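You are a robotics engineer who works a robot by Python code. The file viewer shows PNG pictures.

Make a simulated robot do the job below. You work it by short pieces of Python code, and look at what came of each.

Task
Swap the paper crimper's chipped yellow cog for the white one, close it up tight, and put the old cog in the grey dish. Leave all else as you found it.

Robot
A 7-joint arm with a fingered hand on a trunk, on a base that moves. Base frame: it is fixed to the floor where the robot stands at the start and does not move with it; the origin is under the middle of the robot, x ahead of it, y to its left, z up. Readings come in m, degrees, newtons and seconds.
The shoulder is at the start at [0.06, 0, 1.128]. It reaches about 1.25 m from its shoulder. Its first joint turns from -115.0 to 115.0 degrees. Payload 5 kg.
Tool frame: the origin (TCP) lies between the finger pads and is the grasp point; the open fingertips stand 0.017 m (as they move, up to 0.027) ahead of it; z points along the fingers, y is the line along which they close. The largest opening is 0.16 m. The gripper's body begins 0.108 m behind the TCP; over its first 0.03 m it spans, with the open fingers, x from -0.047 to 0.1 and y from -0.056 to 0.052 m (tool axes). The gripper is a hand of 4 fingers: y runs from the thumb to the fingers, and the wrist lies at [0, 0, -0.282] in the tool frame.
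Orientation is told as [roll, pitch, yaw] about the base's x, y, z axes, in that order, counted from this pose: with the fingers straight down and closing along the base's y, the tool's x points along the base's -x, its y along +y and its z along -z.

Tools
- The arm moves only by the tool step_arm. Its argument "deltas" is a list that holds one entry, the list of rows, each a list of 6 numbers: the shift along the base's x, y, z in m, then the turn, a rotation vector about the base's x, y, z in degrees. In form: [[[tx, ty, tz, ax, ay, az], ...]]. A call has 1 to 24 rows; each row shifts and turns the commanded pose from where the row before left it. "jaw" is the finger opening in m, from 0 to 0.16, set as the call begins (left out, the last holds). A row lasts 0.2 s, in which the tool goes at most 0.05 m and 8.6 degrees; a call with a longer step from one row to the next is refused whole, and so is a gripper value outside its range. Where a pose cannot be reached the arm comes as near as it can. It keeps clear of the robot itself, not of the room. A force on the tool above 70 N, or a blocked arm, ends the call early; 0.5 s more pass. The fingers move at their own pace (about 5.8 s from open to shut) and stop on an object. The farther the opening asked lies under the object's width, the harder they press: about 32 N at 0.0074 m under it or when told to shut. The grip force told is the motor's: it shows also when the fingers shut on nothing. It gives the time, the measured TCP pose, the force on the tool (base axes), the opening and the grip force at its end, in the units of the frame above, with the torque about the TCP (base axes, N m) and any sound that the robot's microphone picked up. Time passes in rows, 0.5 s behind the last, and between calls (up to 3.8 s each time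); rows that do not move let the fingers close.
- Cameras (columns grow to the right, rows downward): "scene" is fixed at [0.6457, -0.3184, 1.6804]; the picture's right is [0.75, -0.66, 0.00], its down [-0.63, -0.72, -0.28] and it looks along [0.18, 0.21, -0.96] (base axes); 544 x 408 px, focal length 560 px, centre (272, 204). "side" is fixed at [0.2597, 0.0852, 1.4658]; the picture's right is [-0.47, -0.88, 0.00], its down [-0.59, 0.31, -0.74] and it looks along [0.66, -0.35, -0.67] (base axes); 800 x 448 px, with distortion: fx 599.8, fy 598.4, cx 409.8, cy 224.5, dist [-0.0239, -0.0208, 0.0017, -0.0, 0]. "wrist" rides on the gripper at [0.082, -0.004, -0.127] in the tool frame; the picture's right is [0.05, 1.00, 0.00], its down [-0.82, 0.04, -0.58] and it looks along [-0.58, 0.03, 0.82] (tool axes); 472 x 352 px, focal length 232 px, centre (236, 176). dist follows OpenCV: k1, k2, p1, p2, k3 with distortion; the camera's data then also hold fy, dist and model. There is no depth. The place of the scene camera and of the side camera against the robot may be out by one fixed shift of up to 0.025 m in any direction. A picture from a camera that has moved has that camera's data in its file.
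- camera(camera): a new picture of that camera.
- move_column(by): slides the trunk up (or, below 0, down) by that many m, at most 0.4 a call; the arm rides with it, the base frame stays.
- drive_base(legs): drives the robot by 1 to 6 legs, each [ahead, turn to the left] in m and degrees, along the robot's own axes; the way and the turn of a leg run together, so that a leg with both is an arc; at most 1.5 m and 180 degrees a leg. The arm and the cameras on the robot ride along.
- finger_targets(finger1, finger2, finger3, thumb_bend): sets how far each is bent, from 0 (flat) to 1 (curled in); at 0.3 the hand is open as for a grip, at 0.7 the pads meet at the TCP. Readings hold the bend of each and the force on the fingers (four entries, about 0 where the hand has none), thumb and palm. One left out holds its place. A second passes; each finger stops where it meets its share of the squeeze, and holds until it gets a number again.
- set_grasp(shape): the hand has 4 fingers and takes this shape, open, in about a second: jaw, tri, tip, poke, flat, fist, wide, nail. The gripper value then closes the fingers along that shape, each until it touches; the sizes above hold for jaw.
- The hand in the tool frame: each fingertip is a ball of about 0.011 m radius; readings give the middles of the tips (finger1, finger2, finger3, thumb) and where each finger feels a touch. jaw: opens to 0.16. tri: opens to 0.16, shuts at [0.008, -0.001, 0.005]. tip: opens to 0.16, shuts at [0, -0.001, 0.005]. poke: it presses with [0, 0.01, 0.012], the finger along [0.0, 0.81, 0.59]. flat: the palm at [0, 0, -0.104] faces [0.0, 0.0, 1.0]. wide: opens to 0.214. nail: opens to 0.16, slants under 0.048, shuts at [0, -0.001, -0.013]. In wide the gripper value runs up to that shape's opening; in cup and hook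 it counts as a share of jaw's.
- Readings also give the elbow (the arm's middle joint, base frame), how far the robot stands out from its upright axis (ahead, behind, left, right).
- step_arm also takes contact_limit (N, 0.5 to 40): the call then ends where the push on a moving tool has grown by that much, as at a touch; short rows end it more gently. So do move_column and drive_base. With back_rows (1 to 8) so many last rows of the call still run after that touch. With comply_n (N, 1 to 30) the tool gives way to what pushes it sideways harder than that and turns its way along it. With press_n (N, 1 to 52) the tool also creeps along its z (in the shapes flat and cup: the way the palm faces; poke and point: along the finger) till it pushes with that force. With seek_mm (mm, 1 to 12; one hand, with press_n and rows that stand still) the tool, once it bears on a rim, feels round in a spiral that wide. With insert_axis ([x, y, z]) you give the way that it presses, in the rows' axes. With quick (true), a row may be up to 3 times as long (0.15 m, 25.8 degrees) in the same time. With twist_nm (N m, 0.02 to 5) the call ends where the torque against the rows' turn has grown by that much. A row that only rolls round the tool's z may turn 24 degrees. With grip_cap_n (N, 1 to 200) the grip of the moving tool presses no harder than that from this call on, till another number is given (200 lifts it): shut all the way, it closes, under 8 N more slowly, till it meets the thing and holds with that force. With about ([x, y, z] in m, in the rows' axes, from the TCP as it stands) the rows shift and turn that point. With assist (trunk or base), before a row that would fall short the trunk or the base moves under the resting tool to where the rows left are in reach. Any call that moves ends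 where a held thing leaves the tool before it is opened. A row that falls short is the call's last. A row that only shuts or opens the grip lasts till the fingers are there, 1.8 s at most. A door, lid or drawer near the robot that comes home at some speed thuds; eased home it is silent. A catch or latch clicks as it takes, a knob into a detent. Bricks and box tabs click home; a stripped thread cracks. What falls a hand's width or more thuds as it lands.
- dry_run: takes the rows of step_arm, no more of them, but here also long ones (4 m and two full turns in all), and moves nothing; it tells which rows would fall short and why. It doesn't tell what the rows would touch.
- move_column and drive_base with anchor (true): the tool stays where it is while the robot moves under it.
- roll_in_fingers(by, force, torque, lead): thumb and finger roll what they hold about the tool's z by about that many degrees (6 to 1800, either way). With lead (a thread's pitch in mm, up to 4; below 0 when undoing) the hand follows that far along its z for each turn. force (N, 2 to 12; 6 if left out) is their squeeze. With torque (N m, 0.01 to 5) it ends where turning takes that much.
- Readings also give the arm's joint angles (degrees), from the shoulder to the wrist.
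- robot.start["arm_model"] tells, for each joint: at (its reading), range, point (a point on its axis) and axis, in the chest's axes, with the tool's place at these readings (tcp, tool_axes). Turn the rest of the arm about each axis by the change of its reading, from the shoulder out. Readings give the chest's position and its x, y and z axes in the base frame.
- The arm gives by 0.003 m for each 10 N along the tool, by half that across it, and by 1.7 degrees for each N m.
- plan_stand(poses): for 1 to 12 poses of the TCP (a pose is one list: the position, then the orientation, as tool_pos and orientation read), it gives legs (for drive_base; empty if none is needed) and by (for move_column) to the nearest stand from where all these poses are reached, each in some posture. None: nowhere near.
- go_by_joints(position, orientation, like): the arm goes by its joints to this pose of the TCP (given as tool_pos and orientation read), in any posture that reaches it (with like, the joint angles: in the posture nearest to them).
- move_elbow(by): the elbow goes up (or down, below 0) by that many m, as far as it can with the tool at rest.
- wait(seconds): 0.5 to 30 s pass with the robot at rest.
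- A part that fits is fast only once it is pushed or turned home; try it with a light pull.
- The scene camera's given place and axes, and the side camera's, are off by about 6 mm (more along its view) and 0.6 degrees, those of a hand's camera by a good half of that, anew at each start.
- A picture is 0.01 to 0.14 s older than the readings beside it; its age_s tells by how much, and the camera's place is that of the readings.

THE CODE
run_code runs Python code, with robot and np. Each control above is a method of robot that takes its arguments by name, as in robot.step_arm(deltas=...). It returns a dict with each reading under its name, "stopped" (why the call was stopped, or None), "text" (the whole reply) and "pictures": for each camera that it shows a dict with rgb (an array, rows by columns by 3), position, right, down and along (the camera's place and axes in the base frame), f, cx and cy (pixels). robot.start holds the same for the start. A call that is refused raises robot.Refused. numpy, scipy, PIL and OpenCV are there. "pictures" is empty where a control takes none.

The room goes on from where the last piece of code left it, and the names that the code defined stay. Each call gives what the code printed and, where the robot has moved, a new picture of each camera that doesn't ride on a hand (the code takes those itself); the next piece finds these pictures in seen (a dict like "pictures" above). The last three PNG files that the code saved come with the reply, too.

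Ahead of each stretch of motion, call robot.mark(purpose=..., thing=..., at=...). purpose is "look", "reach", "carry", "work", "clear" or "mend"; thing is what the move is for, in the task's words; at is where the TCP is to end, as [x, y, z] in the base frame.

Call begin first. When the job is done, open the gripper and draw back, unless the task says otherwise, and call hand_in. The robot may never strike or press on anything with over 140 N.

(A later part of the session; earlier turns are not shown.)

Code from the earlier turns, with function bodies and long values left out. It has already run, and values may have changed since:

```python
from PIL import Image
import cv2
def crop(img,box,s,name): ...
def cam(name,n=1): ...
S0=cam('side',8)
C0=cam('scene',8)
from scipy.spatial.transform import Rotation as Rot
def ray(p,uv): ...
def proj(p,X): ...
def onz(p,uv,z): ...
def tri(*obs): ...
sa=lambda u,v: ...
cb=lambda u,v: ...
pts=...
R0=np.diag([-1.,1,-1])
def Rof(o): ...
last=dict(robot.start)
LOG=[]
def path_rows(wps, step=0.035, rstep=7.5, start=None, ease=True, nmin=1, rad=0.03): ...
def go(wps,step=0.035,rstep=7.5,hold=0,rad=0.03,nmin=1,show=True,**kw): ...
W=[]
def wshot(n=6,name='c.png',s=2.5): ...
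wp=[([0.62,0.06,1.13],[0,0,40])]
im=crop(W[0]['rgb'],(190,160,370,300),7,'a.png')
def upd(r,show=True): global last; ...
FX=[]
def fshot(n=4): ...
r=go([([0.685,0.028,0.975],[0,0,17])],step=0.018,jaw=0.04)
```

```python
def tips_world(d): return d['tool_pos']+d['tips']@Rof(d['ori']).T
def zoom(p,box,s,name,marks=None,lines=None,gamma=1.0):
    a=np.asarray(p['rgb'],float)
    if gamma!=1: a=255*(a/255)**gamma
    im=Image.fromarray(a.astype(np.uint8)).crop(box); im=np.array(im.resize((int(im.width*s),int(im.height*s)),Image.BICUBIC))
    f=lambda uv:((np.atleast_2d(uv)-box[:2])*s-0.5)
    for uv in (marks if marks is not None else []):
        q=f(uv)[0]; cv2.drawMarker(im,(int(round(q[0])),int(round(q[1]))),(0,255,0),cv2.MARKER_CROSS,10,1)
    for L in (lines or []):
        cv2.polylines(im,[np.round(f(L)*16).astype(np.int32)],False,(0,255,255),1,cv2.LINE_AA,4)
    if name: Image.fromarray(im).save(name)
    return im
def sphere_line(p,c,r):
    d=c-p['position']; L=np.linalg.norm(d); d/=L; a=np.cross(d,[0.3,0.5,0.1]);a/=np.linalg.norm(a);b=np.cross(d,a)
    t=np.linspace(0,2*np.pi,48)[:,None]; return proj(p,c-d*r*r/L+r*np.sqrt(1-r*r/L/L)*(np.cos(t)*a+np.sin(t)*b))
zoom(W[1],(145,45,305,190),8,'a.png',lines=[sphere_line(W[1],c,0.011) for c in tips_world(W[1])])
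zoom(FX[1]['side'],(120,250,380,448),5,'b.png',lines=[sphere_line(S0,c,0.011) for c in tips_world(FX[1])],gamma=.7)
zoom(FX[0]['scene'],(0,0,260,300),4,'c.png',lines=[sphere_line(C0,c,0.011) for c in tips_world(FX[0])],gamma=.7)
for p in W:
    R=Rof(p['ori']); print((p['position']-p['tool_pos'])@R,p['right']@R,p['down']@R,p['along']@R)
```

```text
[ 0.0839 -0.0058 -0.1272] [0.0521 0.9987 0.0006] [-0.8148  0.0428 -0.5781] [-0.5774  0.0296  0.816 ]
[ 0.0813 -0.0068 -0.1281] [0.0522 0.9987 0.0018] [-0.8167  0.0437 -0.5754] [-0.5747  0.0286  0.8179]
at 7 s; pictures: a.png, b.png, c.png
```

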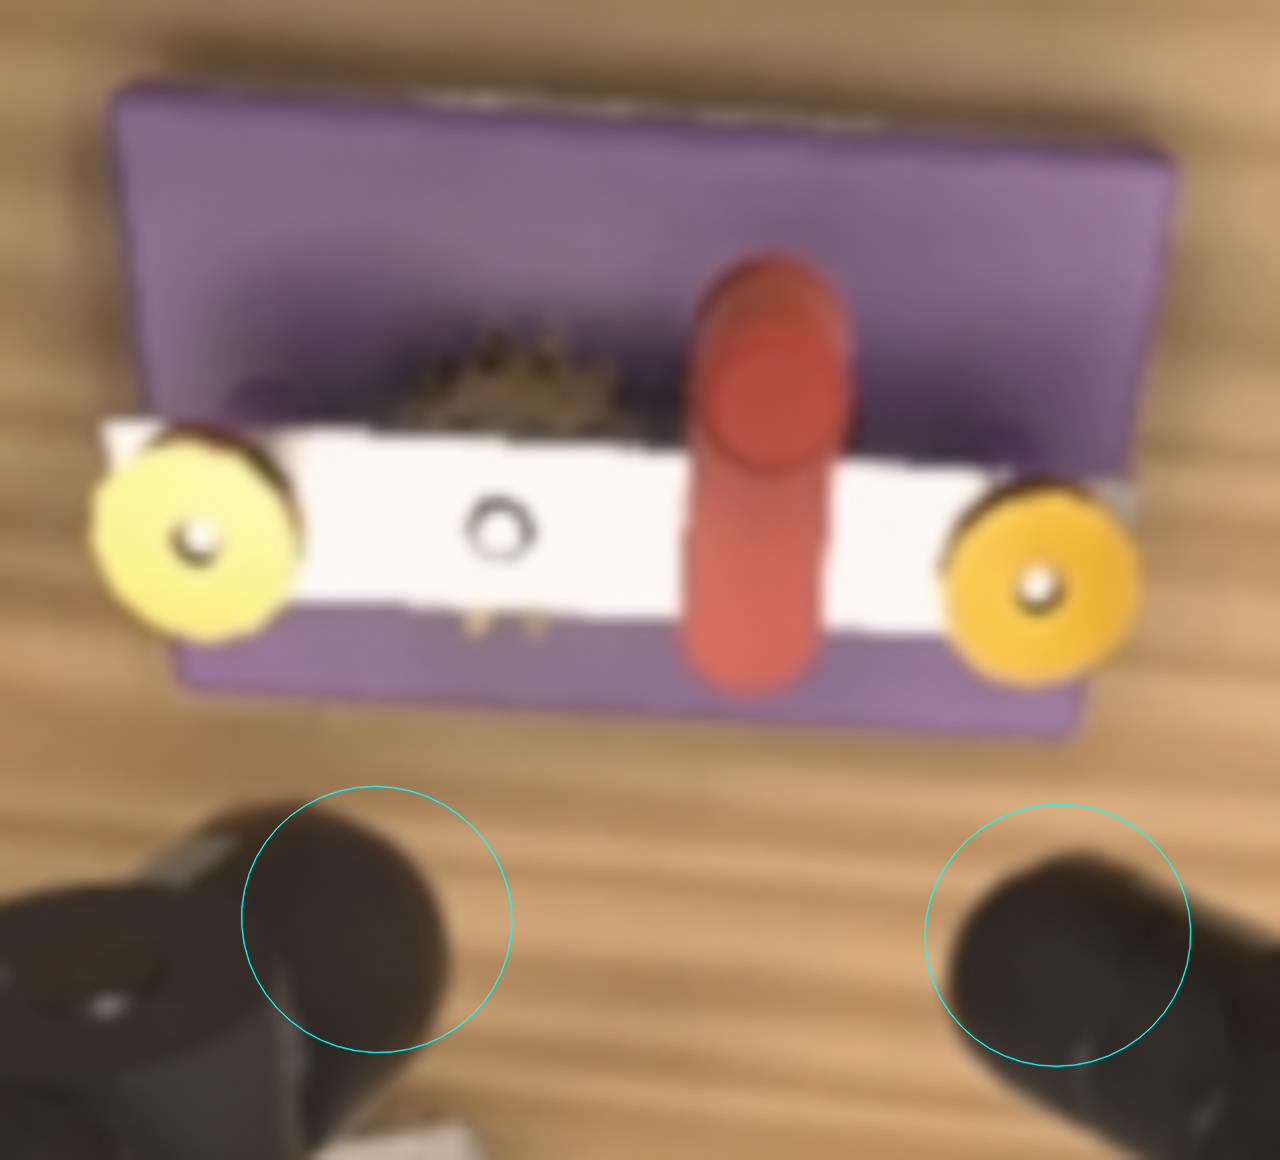

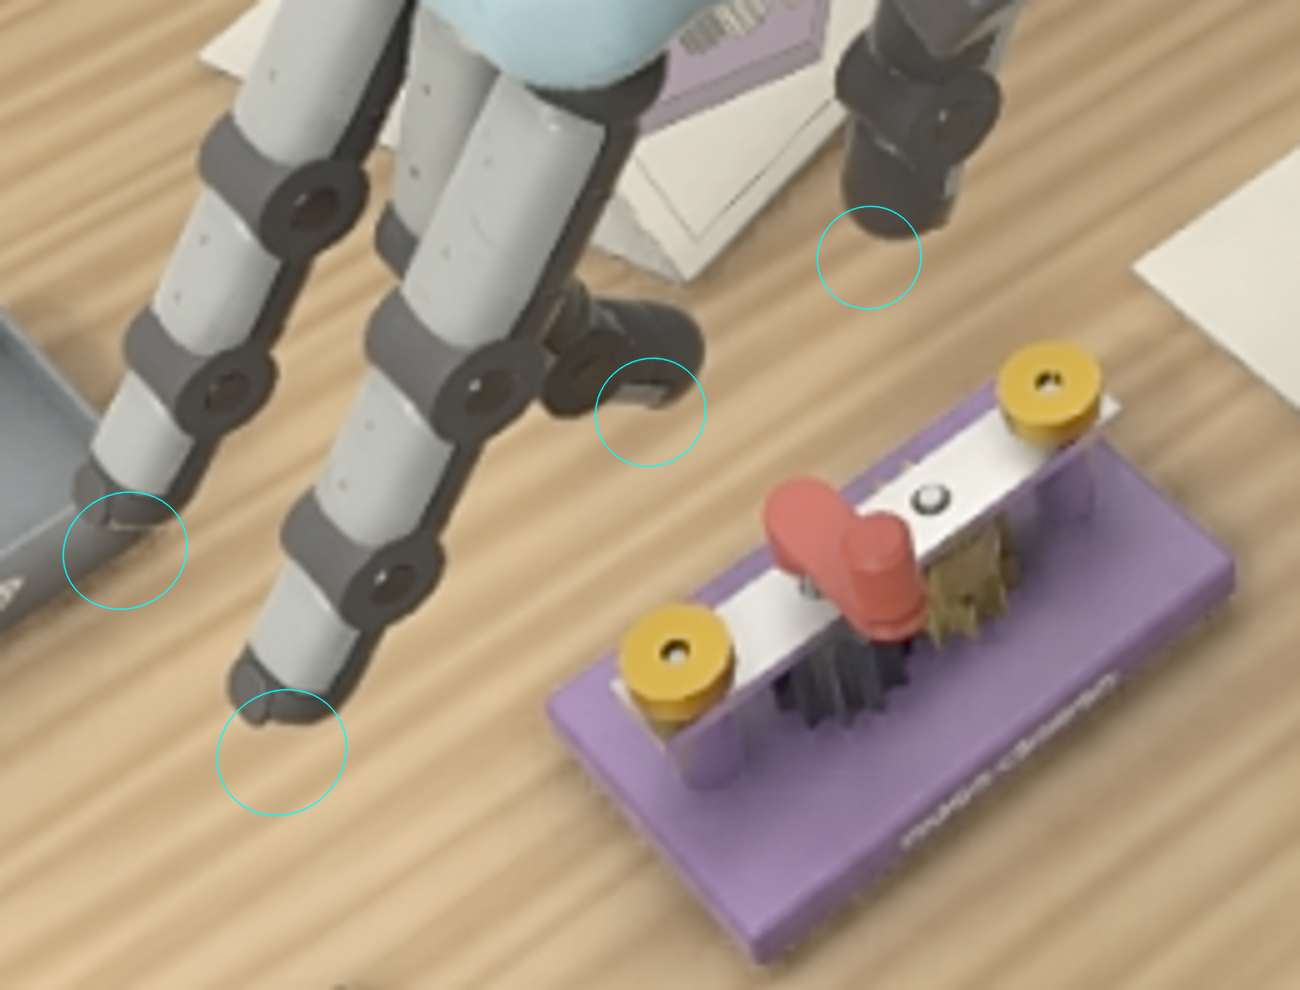

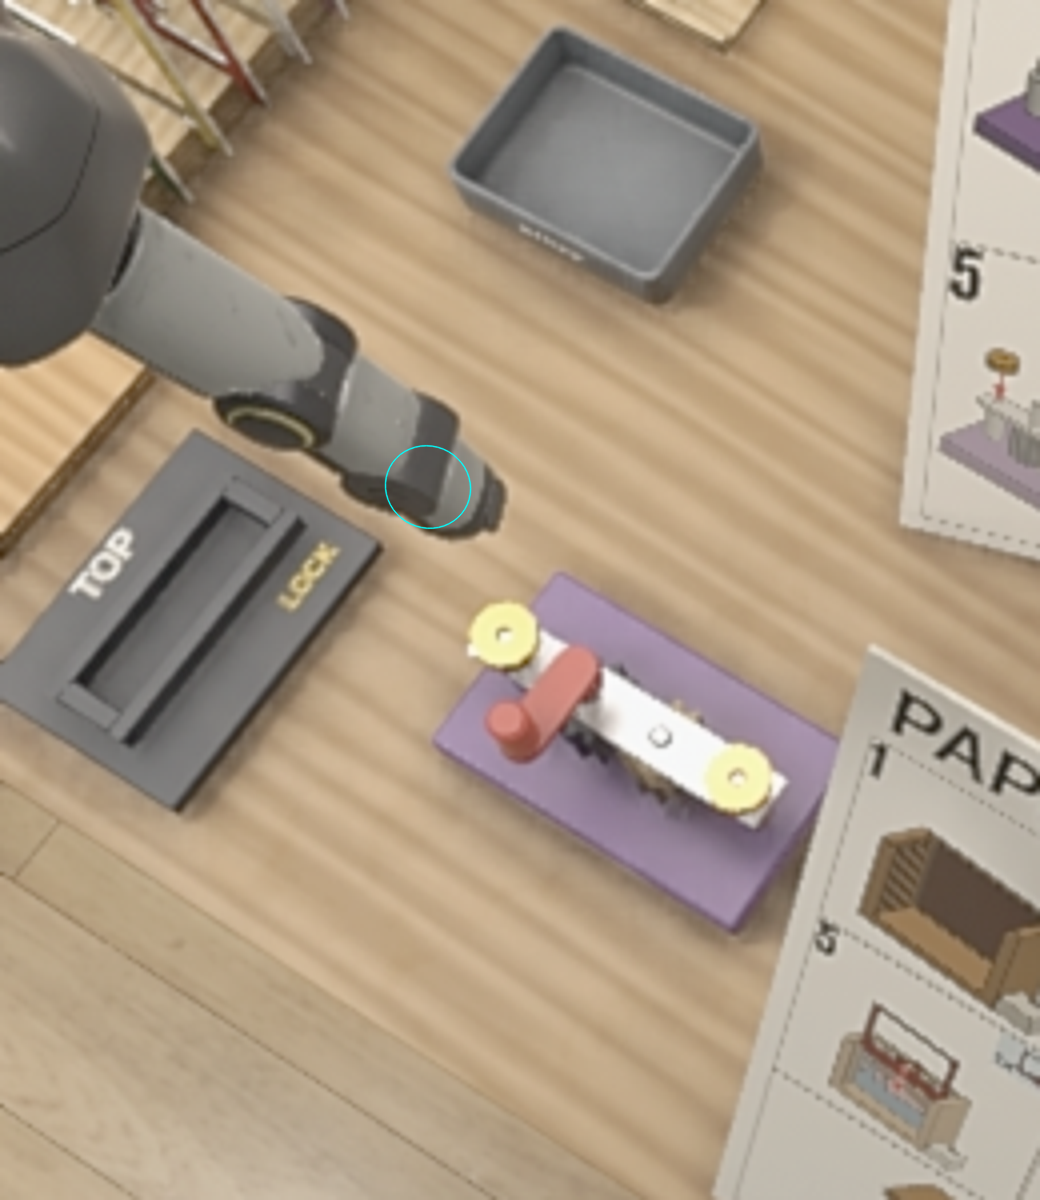

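```python
w=robot.camera(camera='wrist'); print({k:v for k,v in w.items() if k!='pictures'}); print({k:v for k,v in w['pictures']['wrist'].items() if k!='rgb'}); print(W[1]['position'])
d=robot.dry_run(deltas=[[[0]*6]]); print(d)
zoom(W[0],(100,20,360,230),5,'a.png')
zoom(W[1],(0,0,472,352),3,'b.png')
zoom(FX[0]['side'],(130,150,480,448),4,'c.png')
```

```text
{'stopped': None, 'text': 'taken', 'taken': ''}
{'position': array([ 0.6076, -0.0027,  1.1036]), 'right': array([-0.3468,  0.938 , -0.0019]), 'down': array([0.7658, 0.2843, 0.5768]), 'along': array([ 0.5416,  0.1986, -0.8169]), 'f': 232.5, 'cx': 236.0, 'cy': 176.0, 'age_s': 0.097}
[ 0.6076 -0.0027  1.1036]
{'stopped': None, 'text': 'every row is in reach\nfingertips at the last pose, as now bent (base frame): [[0.621, 0.134, 0.987], [0.678, 0.051, 0.971], [0.678, 0.152, 0.987], [0.695, -0.003, 0.972]]', 'every row is in reach': '', 'fingertips at the last pose, as now bent (base frame)': [[0.621, 0.134, 0.987], [0.678, 0.051, 0.971], [0.678, 0.152, 0.987], [0.695, -0.003, 0.972]], 'pictures': {}}
at 7 s; pictures: scene, side, a.png, b.png, c.png
```

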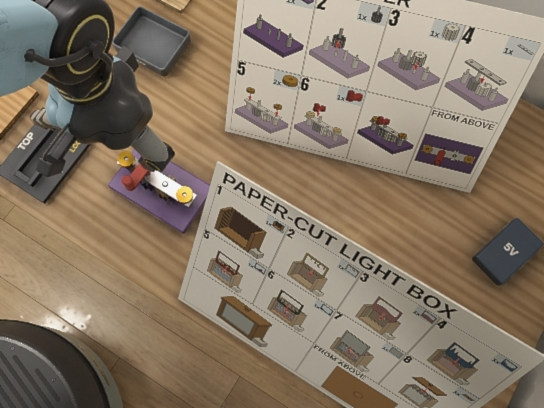

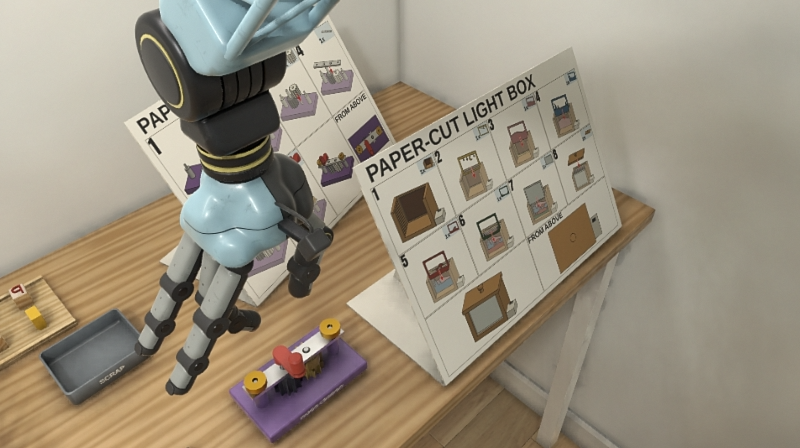

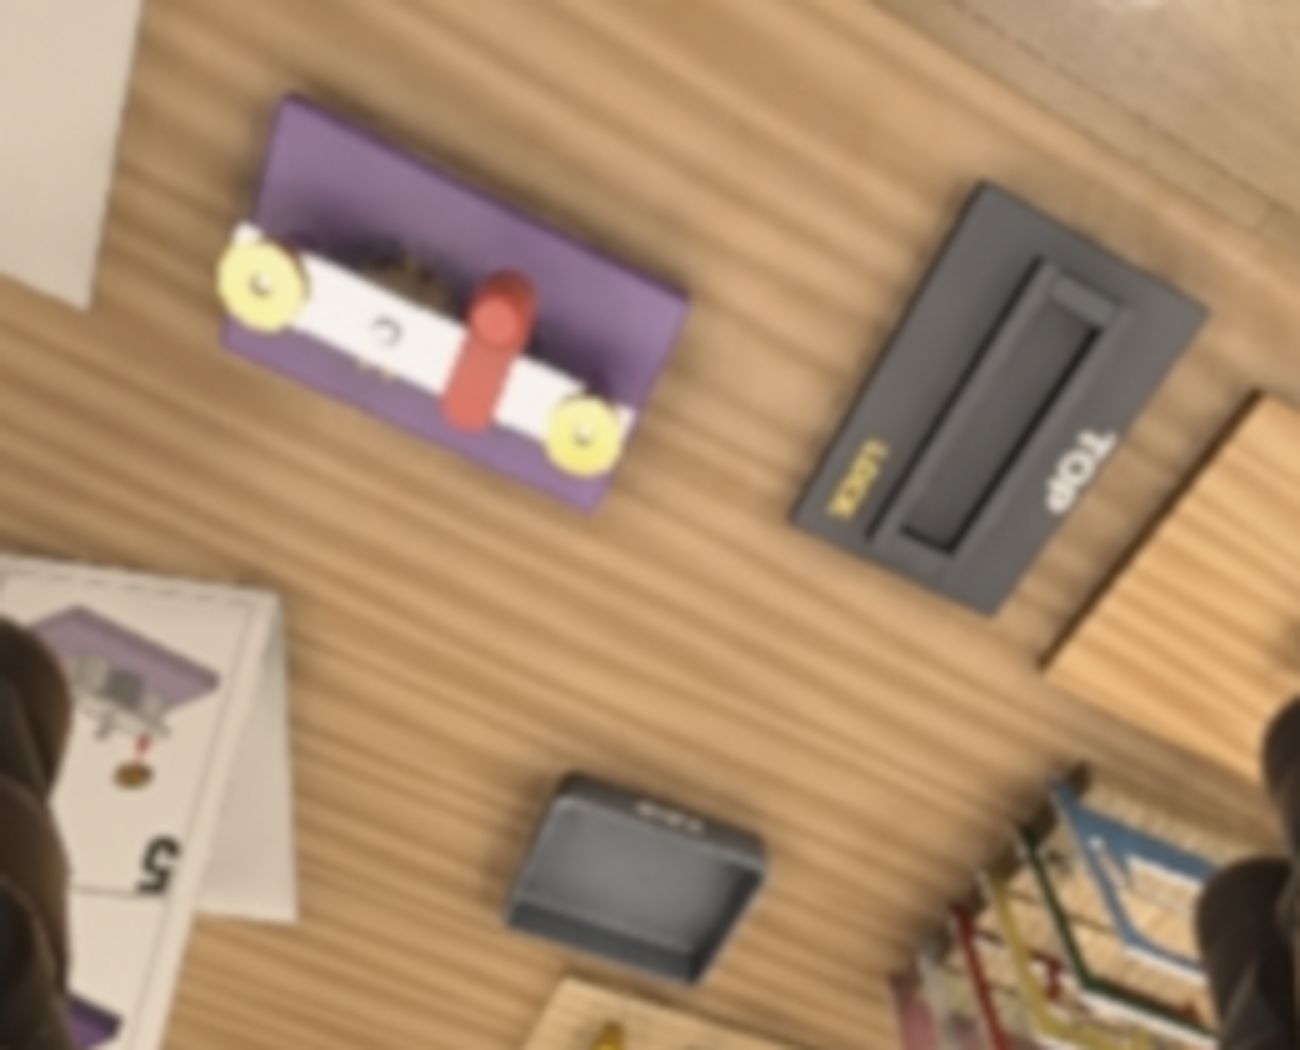

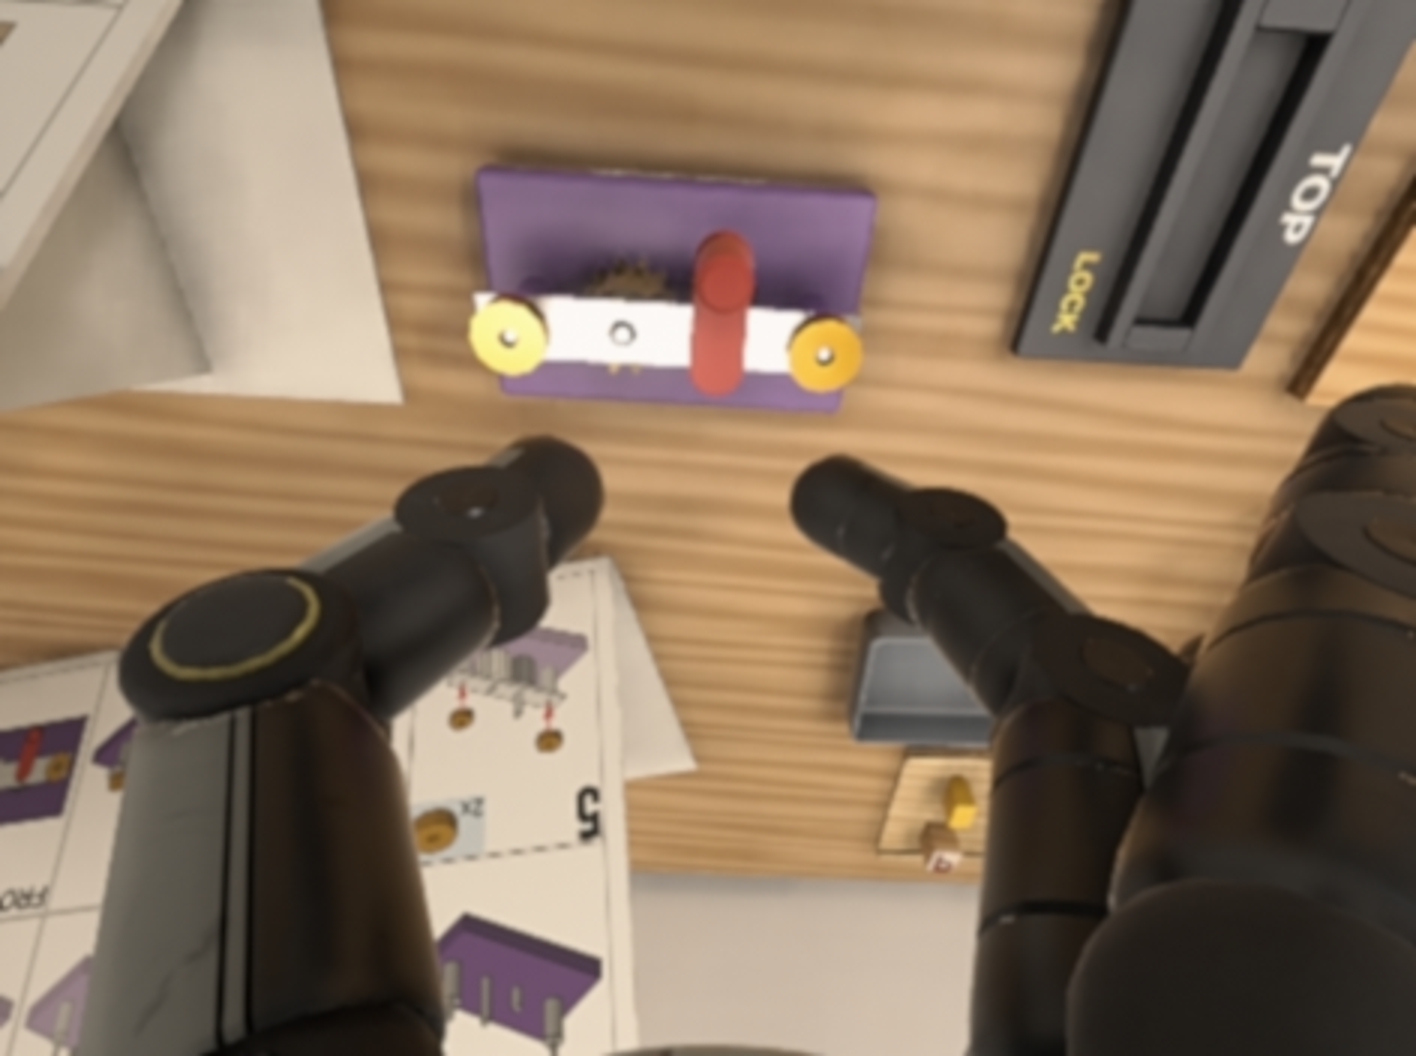

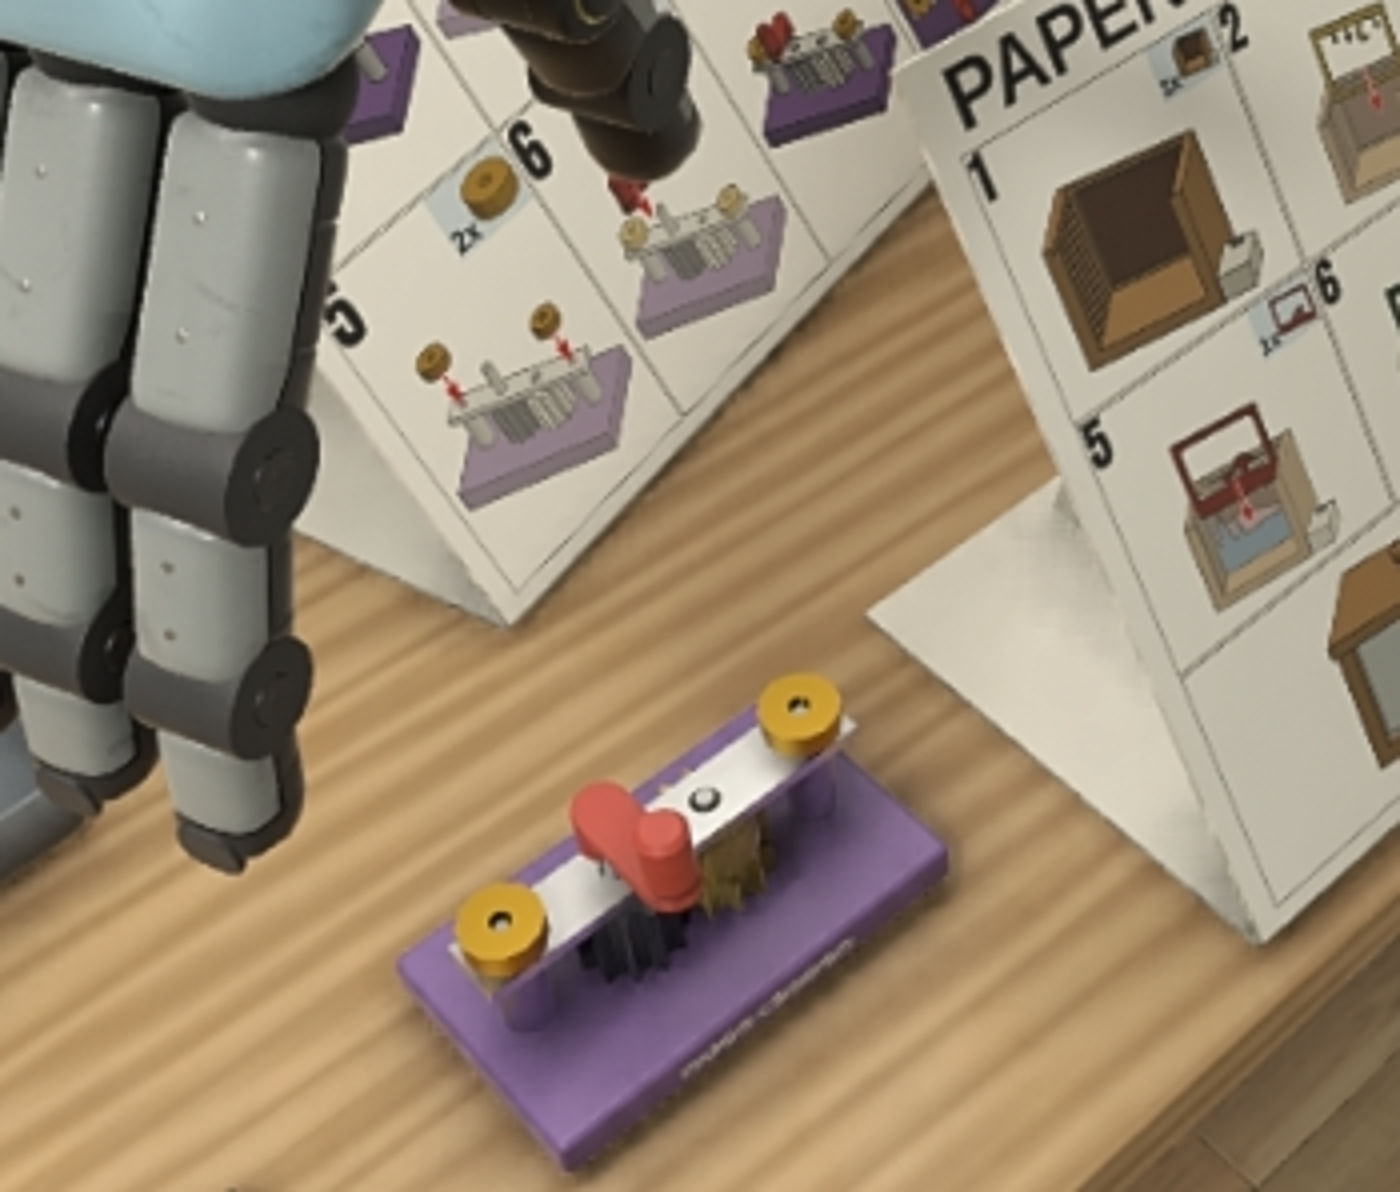

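```python
from scipy.optimize import least_squares
p=cam('wrist',6); print('diff',np.abs(p['rgb'].astype(float)-W[1]['rgb']).max())
w0=lambda u,v:(100+u/5,20+v/5); w1=lambda u,v:(u/3,v/3); w1z=lambda u,v:(145+u/8,45+v/8); sz=lambda u,v:(130+u/4,150+v/4); cz=lambda u,v:(u/4,v/4)
OBS={
'nutL':{'S':sa(281,597),'C':cb(247,228),0:w0(583,437),1:w1z(1043,588)},
'nutR':{'S':sa(803,219),'C':cb(716,515),0:w0(261,287),1:w1z(194,541)},
'pin':{'S':sa(638,384),'C':cb(560,433),0:w0(385,332),1:w1z(500,529)},
'knob':{'S':sa(561,440),'C':cb(253,402),0:w0(497,318),1:w1z(776,392)},
'hub':{'S':sa(461,402),'C':cb(395,293),0:w0(470,407),1:w1z(751,628)},
'bFL':{'S':sa(397,1000),'C':cb(103,439),0:w0(690,302),1:w1z(1180,163)},
'bFR':{'S':sa(1064,465),'C':cb(710,819),0:w0(286,96),1:w1z(108,95)},
'bBL':{'S':sa(96,668),'C':cb(356,98),0:w0(594,514),1:w1z(1078,742)},
'bBR':{0:w0(220,346),1:w1z(178,690)},
'barFR':{'S':sa(905,256),'C':cb(752,617),0:w0(241,223),1:w1z(100,421)},
'barFL':{'S':sa(268,727),'C':cb(172,268),0:w0(635,410),1:w1z(1140,480)},
'footLB':{'S':sz(866,612),0:w0(89,311),1:w1(403,404)},
'footPC':{'S':(640/4,240+86/4),0:w0(297,922),1:w1(697,768)},
'plBR':{'C':cz(381,543),0:w0(790,521),1:w1(1018,357)},
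'plBL':{'C':cz(194,429),0:w0(992,617),1:w1(1240,368)},
'plFR':{'C':cz(176,808),0:w0(985,184)},
'tray':{'S':(307/4,240+325/4),'C':cz(725,42),0:w0(566,980),1:w1(906,754)},
'PCin':{'S':sz(517,594),'C':cz(922,514),0:w0(264,606),1:w1(595,571)},
'PCnut':{'S':sz(433,361),'C':cz(1002,361),0:w0(133,775),1:w1(549,741)},
}
def adj(p,dt,dr,local=False):
    q=dict(p); M=np.array([p['right'],p['down'],p['along']],float).T
    U,_,Vt=np.linalg.svd(M); M=U@Vt
    q['position']=p['position']+(M@dt if local else dt)
    M2=M@Rot.from_rotvec(dr).as_matrix()
    q['right'],q['down'],q['along']=M2.T; return q
def BA(OBS,verbose=True,extra=None):
    names=list(OBS); wi=sorted({k for o in OBS.values() for k in o if not isinstance(k,str)})
    def cams(x):
        c={'S':adj(S0,x[0:3]+x[3:6],x[6:9]),'C':adj(C0,x[0:3]+x[9:12],x[12:15])}
        for j,i in enumerate(wi): c[i]=adj(W[i],x[15:18]+x[21+6*j:24+6*j],x[18:21]+x[24+6*j:27+6*j],True)
        return c
    nc=21+6*len(wi)
    sig=np.r_[[.015]*3,[.005]*3,[.007]*3,[.005]*3,[.007]*3,[.0025]*3,[.004]*3,([.0005]*3+[.001]*3)*len(wi)]
    c=cams(np.zeros(nc)); X0=np.array([tri(*[(c[k],uv) for k,uv in OBS[n].items()])[0] for n in names])
    def res(x):
        c=cams(x); X=x[nc:].reshape(-1,3); r=[x[:nc]/sig]
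        for n,Xi in zip(names,X):
            for k,uv in OBS[n].items(): r.append((proj(c[k],Xi)-uv)/0.35)
        if extra: r.append(extra(dict(zip(names,X)),c))
        return np.concatenate(r)
    s=least_squares(res,np.r_[np.zeros(nc),X0.ravel()],x_scale=1e-3,loss='soft_l1',f_scale=2)
    cov=np.linalg.inv(s.jac.T@s.jac); sd=np.sqrt(np.diag(cov))
    c=cams(s.x); X=dict(zip(names,s.x[nc:].reshape(-1,3)))
    if verbose:
        print('cost',s.cost); print(s.x[:21].reshape(-1,3)); print(sd[15:21])
        for j,n in enumerate(names): print(n,X[n],sd[nc+3*j:nc+3*j+3],{k:np.round(proj(c[k],X[n])-uv,1).tolist() for k,uv in OBS[n].items()})
    return s.x,c,X
def ex(X,c):
    return np.array([X['nutL'][2]-X['nutR'][2],X['bFL'][2]-X['bFR'][2],X['bFL'][2]-X['bBL'][2],X['bBR'][2]-X['bBL'][2],X['footLB'][2]-X['footPC'][2],X['plBR'][2]-X['plBL'][2],X['plBR'][2]-X['plFR'][2],X['barFR'][2]-X['barFL'][2]])/0.0003
xc,CM,X=BA(OBS,extra=ex)
```

```text
diff 19.0
cost 39.16417487786912
[[-0.002   0.0017 -0.0018]
 [ 0.001  -0.0028 -0.0017]
 [-0.0097 -0.003   0.0008]
 [-0.0013  0.0031  0.0015]
 [-0.0006  0.0027  0.0005]
 [-0.001  -0.0011 -0.0008]
 [ 0.0009 -0.0047 -0.0021]]
[0.0019 0.0021 0.0023 0.0028 0.0031 0.003 ]
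nutL [0.6775 0.0638 0.8728] [0.0021 0.0021 0.0032] {'S': [0.1, 0.0], 'C': [-0.0, 0.1], 0: [0.3, -0.1], 1: [-0.0, 0.3]}
nutR [ 0.7094 -0.0403  0.8728] [0.0021 0.0019 0.0032] {'S': [0.1, -0.1], 'C': [0.1, -0.1], 0: [0.2, -0.2], 1: [0.1, 0.1]}
pin [ 0.6983 -0.0041  0.8617] [0.0021 0.002  0.0033] {'S': [0.2, -0.2], 'C': [0.2, -0.1], 0: [0.4, -0.1], 1: [0.1, -0.1]}
knob [0.656  0.0178 0.9127] [0.002  0.0019 0.0031] {'S': [0.3, 0.2], 'C': [-0.3, 0.2], 0: [0.2, 0.3], 1: [-0.2, 0.3]}
hub [0.6897 0.028  0.8878] [0.0021 0.002  0.0032] {'S': [-0.9, -0.1], 'C': [-0.0, 0.2], 0: [-0.2, -0.6], 1: [-0.1, 0.0]}
bFL [0.6304 0.0688 0.8235] [0.002  0.0021 0.0034] {'S': [-0.6, -0.1], 'C': [0.3, 0.5], 0: [0.2, 0.2], 1: [-0.2, -0.2]}
bFR [ 0.6734 -0.071   0.8234] [0.0021 0.002  0.0034] {'S': [-0.1, 0.1], 'C': [-0.2, -0.3], 0: [-0.6, -0.1], 1: [0.0, -0.1]}
bBL [0.7139 0.095  0.8235] [0.0022 0.0022 0.0034] {'S': [0.0, -0.2], 'C': [0.1, -0.0], 0: [0.2, 0.2], 1: [0.0, -0.2]}
bBR [ 0.7569 -0.046   0.8235] [0.0024 0.002  0.0034] {0: [0.1, 0.0], 1: [-0.1, -0.0]}
barFR [ 0.7026 -0.0563  0.861 ] [0.0021 0.0019 0.0032] {'S': [0.5, -0.4], 'C': [-0.2, -0.2], 0: [-0.2, 0.1], 1: [0.4, -0.1]}
barFL [0.6628 0.0726 0.8611] [0.0021 0.0021 0.0032] {'S': [0.2, 0.2], 'C': [0.3, -0.4], 0: [-0.1, 0.2], 1: [0.1, -0.2]}
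footLB [ 0.7856 -0.0899  0.8088] [0.0028 0.0022 0.004 ] {'S': [-0.2, 0.0], 0: [-0.2, -0.0], 1: [0.0, -0.1]}
footPC [0.9929 0.1285 0.8088] [0.0041 0.0027 0.004 ] {'S': [-0.0, -0.0], 0: [-0.0, -0.1], 1: [-0.0, 0.0]}
plBR [0.6659 0.1559 0.8177] [0.0022 0.0025 0.0037] {'C': [-0.3, -0.2], 0: [-0.0, 0.6], 1: [-0.4, -0.4]}
plBL [0.6373 0.2486 0.8177] [0.0023 0.003  0.0037] {'C': [0.0, 0.3], 0: [0.2, 0.3], 1: [-0.0, 0.1]}
plFR [0.5361 0.1167 0.8177] [0.0021 0.0023 0.0037] {'C': [-0.2, 0.0], 0: [-0.2, 0.0]}
tray [0.9264 0.2533 0.8116] [0.0034 0.0031 0.0038] {'S': [0.1, 0.1], 'C': [0.3, -0.0], 0: [-0.2, -0.8], 1: [0.7, 0.4]}
PCin [0.8433 0.0179 0.8171] [0.0027 0.0022 0.0036] {'S': [-0.4, 0.2], 'C': [-0.2, 0.0], 0: [-1.6, -0.1], 1: [-0.0, -0.0]}
PCnut [0.8917 0.0187 0.8903] [0.0028 0.0022 0.0032] {'S': [0.3, 0.1], 'C': [0.1, -0.1], 0: [0.2, 0.1], 1: [0.0, 0.2]}
at 7 s; pictures: none, as the robot has not moved
```

```python
def CW(p): return adj(p,xc[15:18],xc[18:21],True)
def CS(p): return adj(p,xc[0:3]+xc[3:6],xc[6:9])
def CC(p): return adj(p,xc[0:3]+xc[9:12],xc[12:15])
O=(X['nutL']+X['nutR'])/2; V=X['nutL']-X['nutR']; V[2]=0; HL=np.linalg.norm(V)/2; V/=2*HL; U=np.array([V[1],-V[0],0]); Z=np.array([0,0,1.]); O[2]=0
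YAW=np.degrees(np.arctan2(U[1],U[0])); print(O,HL,YAW)
def Q(u,v,z): return O+U*u+V*v+Z*z
def loc(p): p=np.array(p)-O; return np.array([p@U,p@V,p@Z])
for k in X: print(k,loc(X[k]))
def circ(c,r,a=np.array([1.,0,0]),b=np.array([0,1.,0]),n=48):
    t=np.linspace(0,2*np.pi,n)[:,None]; return np.array(c)+r*(np.cos(t)*a+np.sin(t)*b)
kl=loc(X['knob'])
mdl=[circ(Q(0,HL,.8728),.013),circ(Q(0,HL,.861),.013),circ(Q(0,-HL,.8728),.013),circ(Q(0,-HL,.861),.013),circ(Q(0,.0166,.8885),.009),circ(Q(0,.0166,.874),.009),circ(X['knob'],.007),circ(Q(kl[0],kl[1],.8885),.009),circ(Q(kl[0],kl[1],.8835),.009),circ(Q(0,.0166,.8245),.018),circ(Q(0,-.0166,.8245),.018)]
p=CS(FX[1]['side']); zoom(p,(200,270,385,448),7,'a.png',lines=[proj(p,m) for m in mdl]+[sphere_line(p,c,0.011) for c in tips_world(FX[1])],gamma=.8)
p=CW(W[1]); zoom(p,(145,45,305,190),8,'b.png',lines=[proj(p,m) for m in mdl]+[sphere_line(p,c,0.011) for c in tips_world(FX[1])],gamma=.8)
im=Image.new('RGB',(1500,1200))
im.paste(Image.fromarray(zoom(C0,(290,80,420,160),11,None)),(0,0)); im.paste(Image.fromarray(zoom(S0,(278,150,308,175),13,None)),(0,880)); im.paste(Image.fromarray(zoom(S0,(275,185,325,210),13,None)),(400,880)); im.save('c.png')
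```

```text
[0.6934 0.0118 0.    ] 0.05446940001254191 17.032695382464915
nutL [-0.      0.0545  0.8728]
nutR [ 0.     -0.0545  0.8728]
pin [-0.     -0.0166  0.8617]
knob [-0.034   0.0168  0.9127]
hub [0.0012 0.0166 0.8878]
bFL [-0.0435  0.073   0.8235]
bFR [-0.0434 -0.0733  0.8234]
bBL [0.044  0.0736 0.8235]
bBR [ 0.0438 -0.0738  0.8235]
barFR [-0.0112 -0.0678  0.861 ]
barFL [-0.0115  0.0671  0.8611]
footLB [ 0.0584 -0.1241  0.8088]
footPC [0.3205 0.0239 0.8088]
plBR [0.0159 0.1459 0.8177]
plBL [0.0157 0.2429 0.8177]
plFR [-0.1197  0.1464  0.8177]
tray [0.2935 0.1628 0.8116]
PCin [ 0.1451 -0.038   0.8171]
PCnut [ 0.1917 -0.0514  0.8903]
at 7 s; pictures: a.png, b.png, c.png
```

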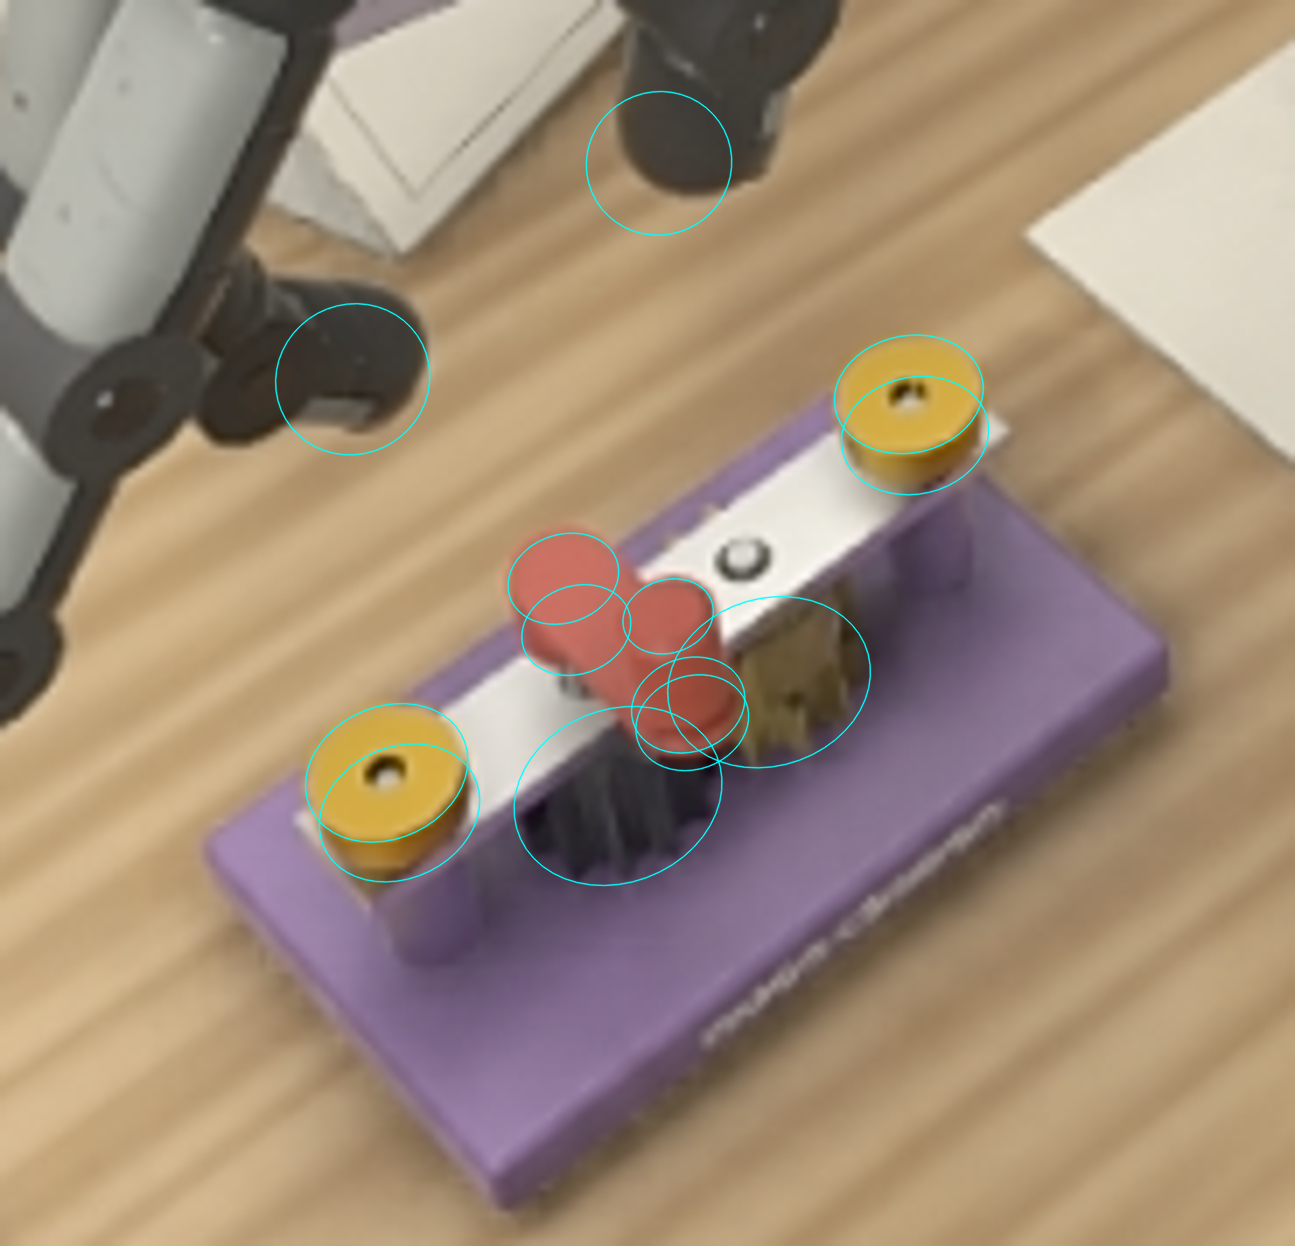

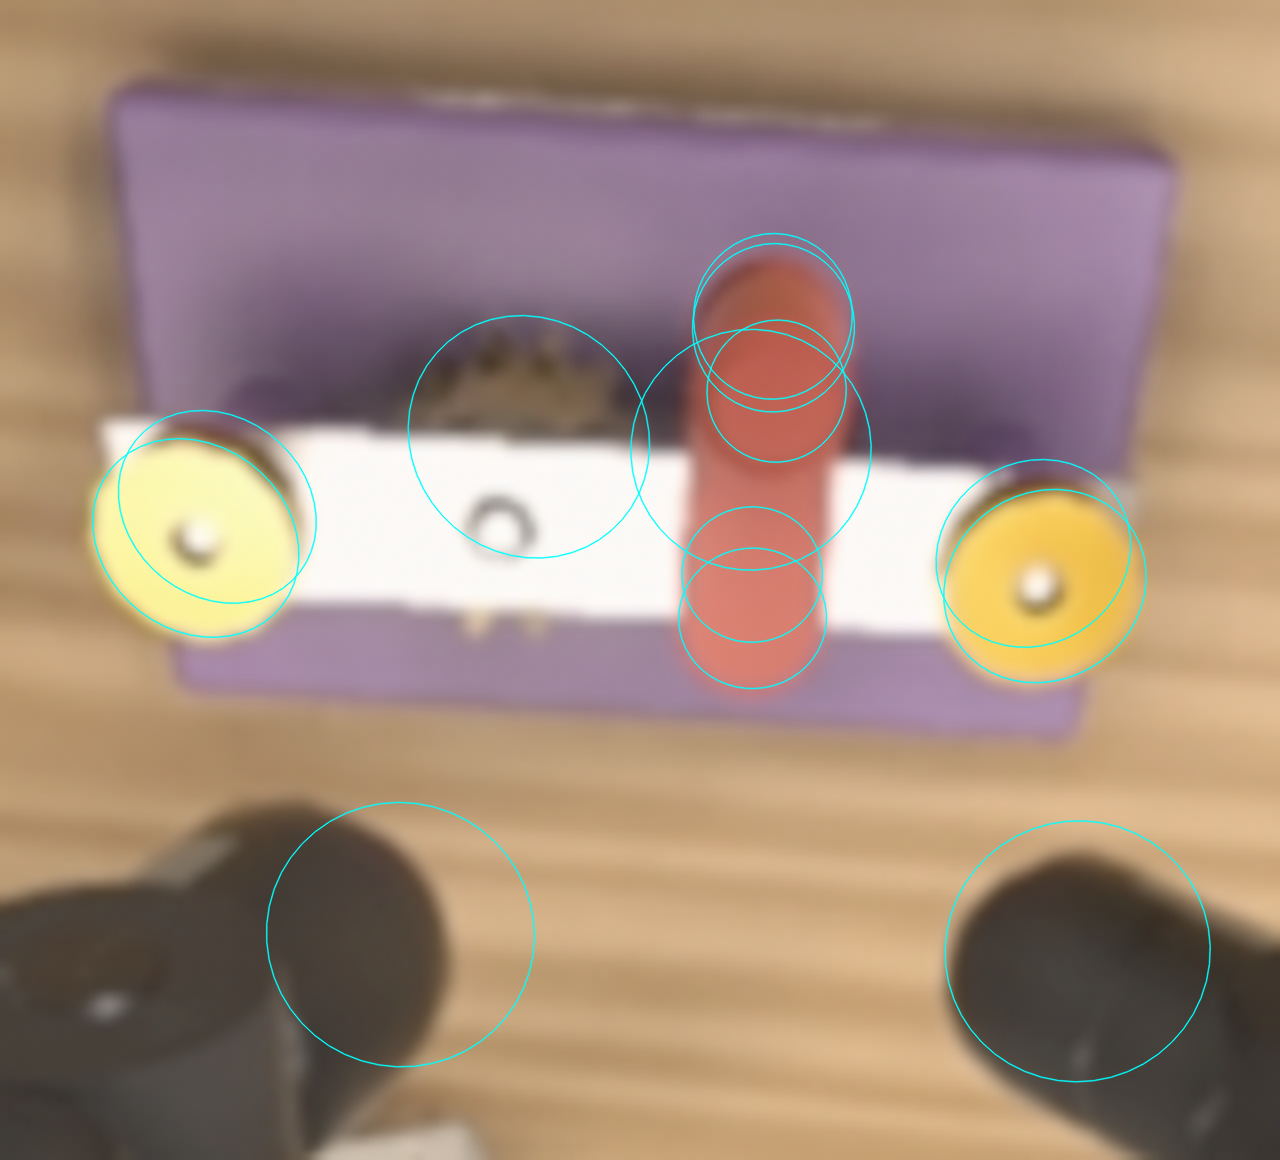

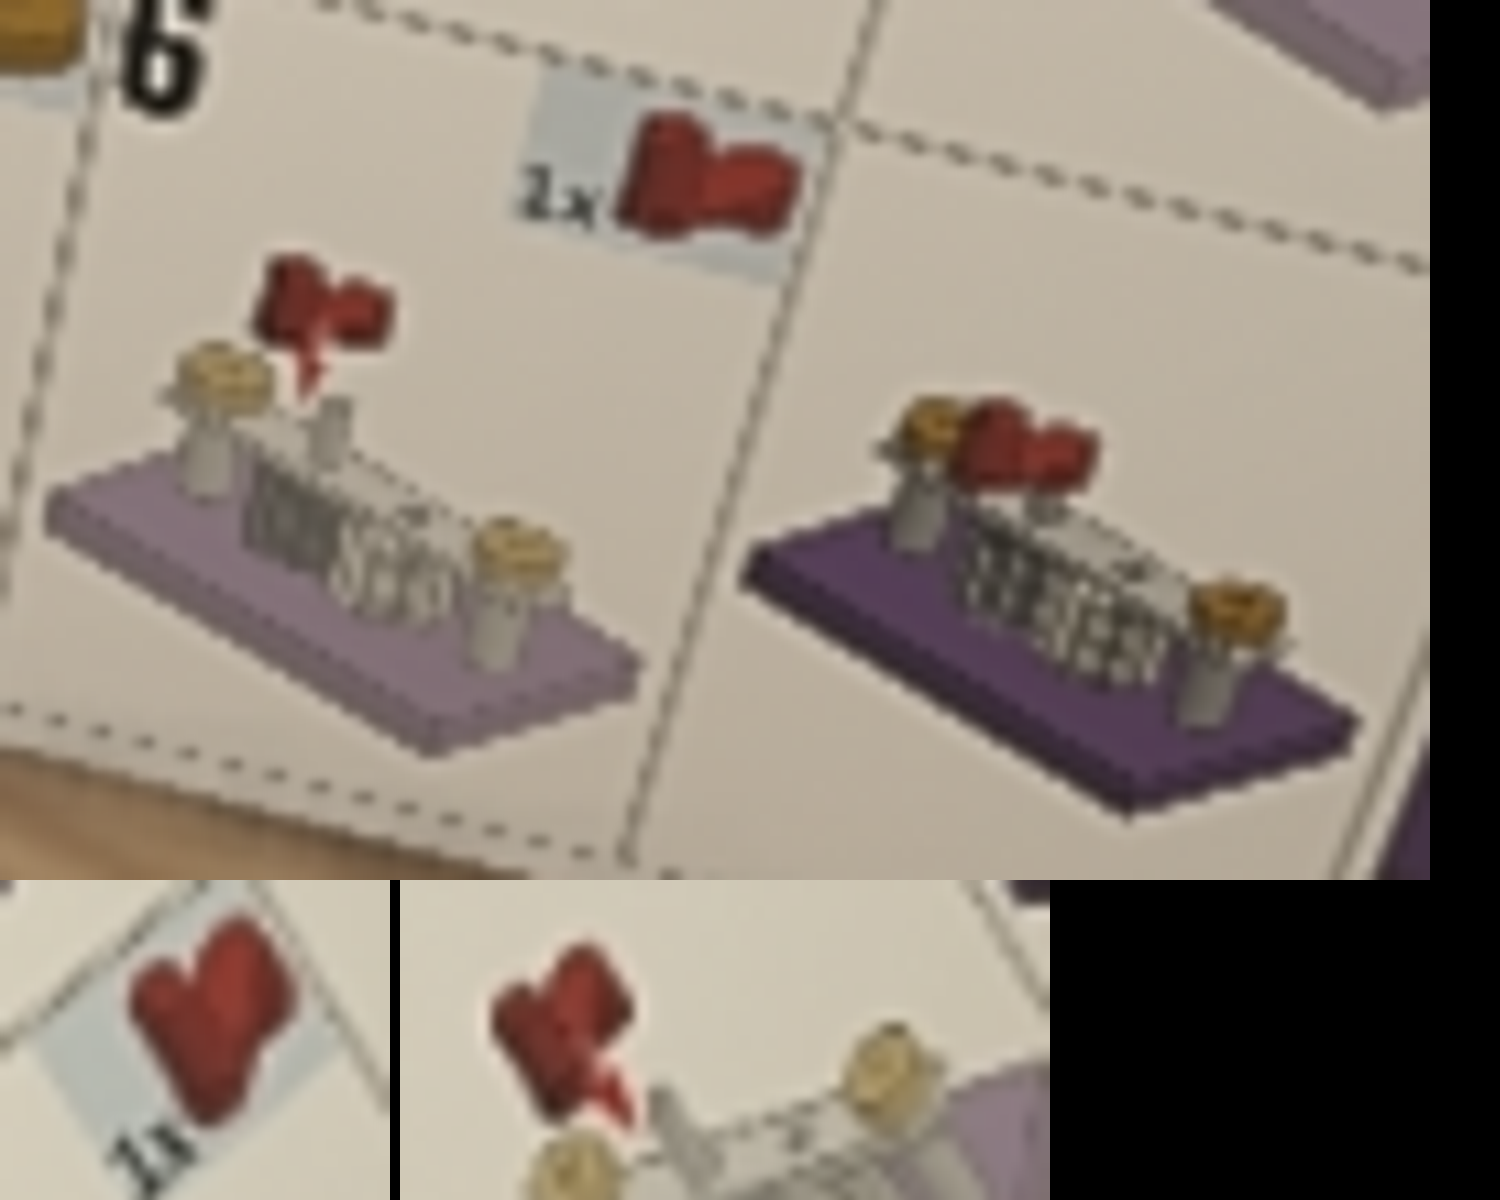

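```python
F00={'side':S0,'scene':C0,'tool_pos':np.array([0.5761,-0.271,0.958]),'ori':np.zeros(3),'tips':np.array(robot.start['fingertips'])}
im=Image.new('RGB',(1800,600))
for j,d in enumerate([F00,FX[0],FX[1]]):
    p=CS(d['side']); c=d['tool_pos']+Z*0.19; uv=proj(p,c).astype(int)
    box=(uv[0]-75,uv[1]-75,uv[0]+75,uv[1]+75)
    im.paste(Image.fromarray(zoom(p,box,4,None,lines=[proj(p,circ(d['tool_pos']+Z*h,0.03)) for h in (.175,.19,.205)]+[proj(p,[d['tool_pos'],d['tool_pos']+Z*.3])],gamma=.7)),(600*j,0))
im.save('a.png')
p=CW(W[0]); zoom(p,(0,90,472,300),3.5,'b.png',lines=[sphere_line(p,c,r) for c,r in zip(tips_world(W[0]),[.011,.011,.011,.013])],gamma=.7)
im=Image.new('RGB',(1600,1000))
p=CS(F00['side']); im.paste(Image.fromarray(zoom(p,(460,170,660,370),4,None,lines=[sphere_line(p,c,r) for c,r in zip(tips_world(F00),[.011,.011,.011,.013])],gamma=.7)),(0,0))
p=CS(FX[0]['side']); im.paste(Image.fromarray(zoom(p,(90,140,320,380),3.4,None,lines=[sphere_line(p,c,r) for c,r in zip(tips_world(FX[0]),[.011,.011,.011,.013])],gamma=.7)),(800,0))
p=CC(FX[0]['scene']); im.paste(Image.fromarray(zoom(p,(80,100,150,145),4,None,lines=[sphere_line(p,c,r) for c,r in zip(tips_world(FX[0]),[.011,.011,.011,.013])],gamma=.7)),(0,815))
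im.save('c.png')
```

```text
at 7 s; pictures: a.png, b.png, c.png
```

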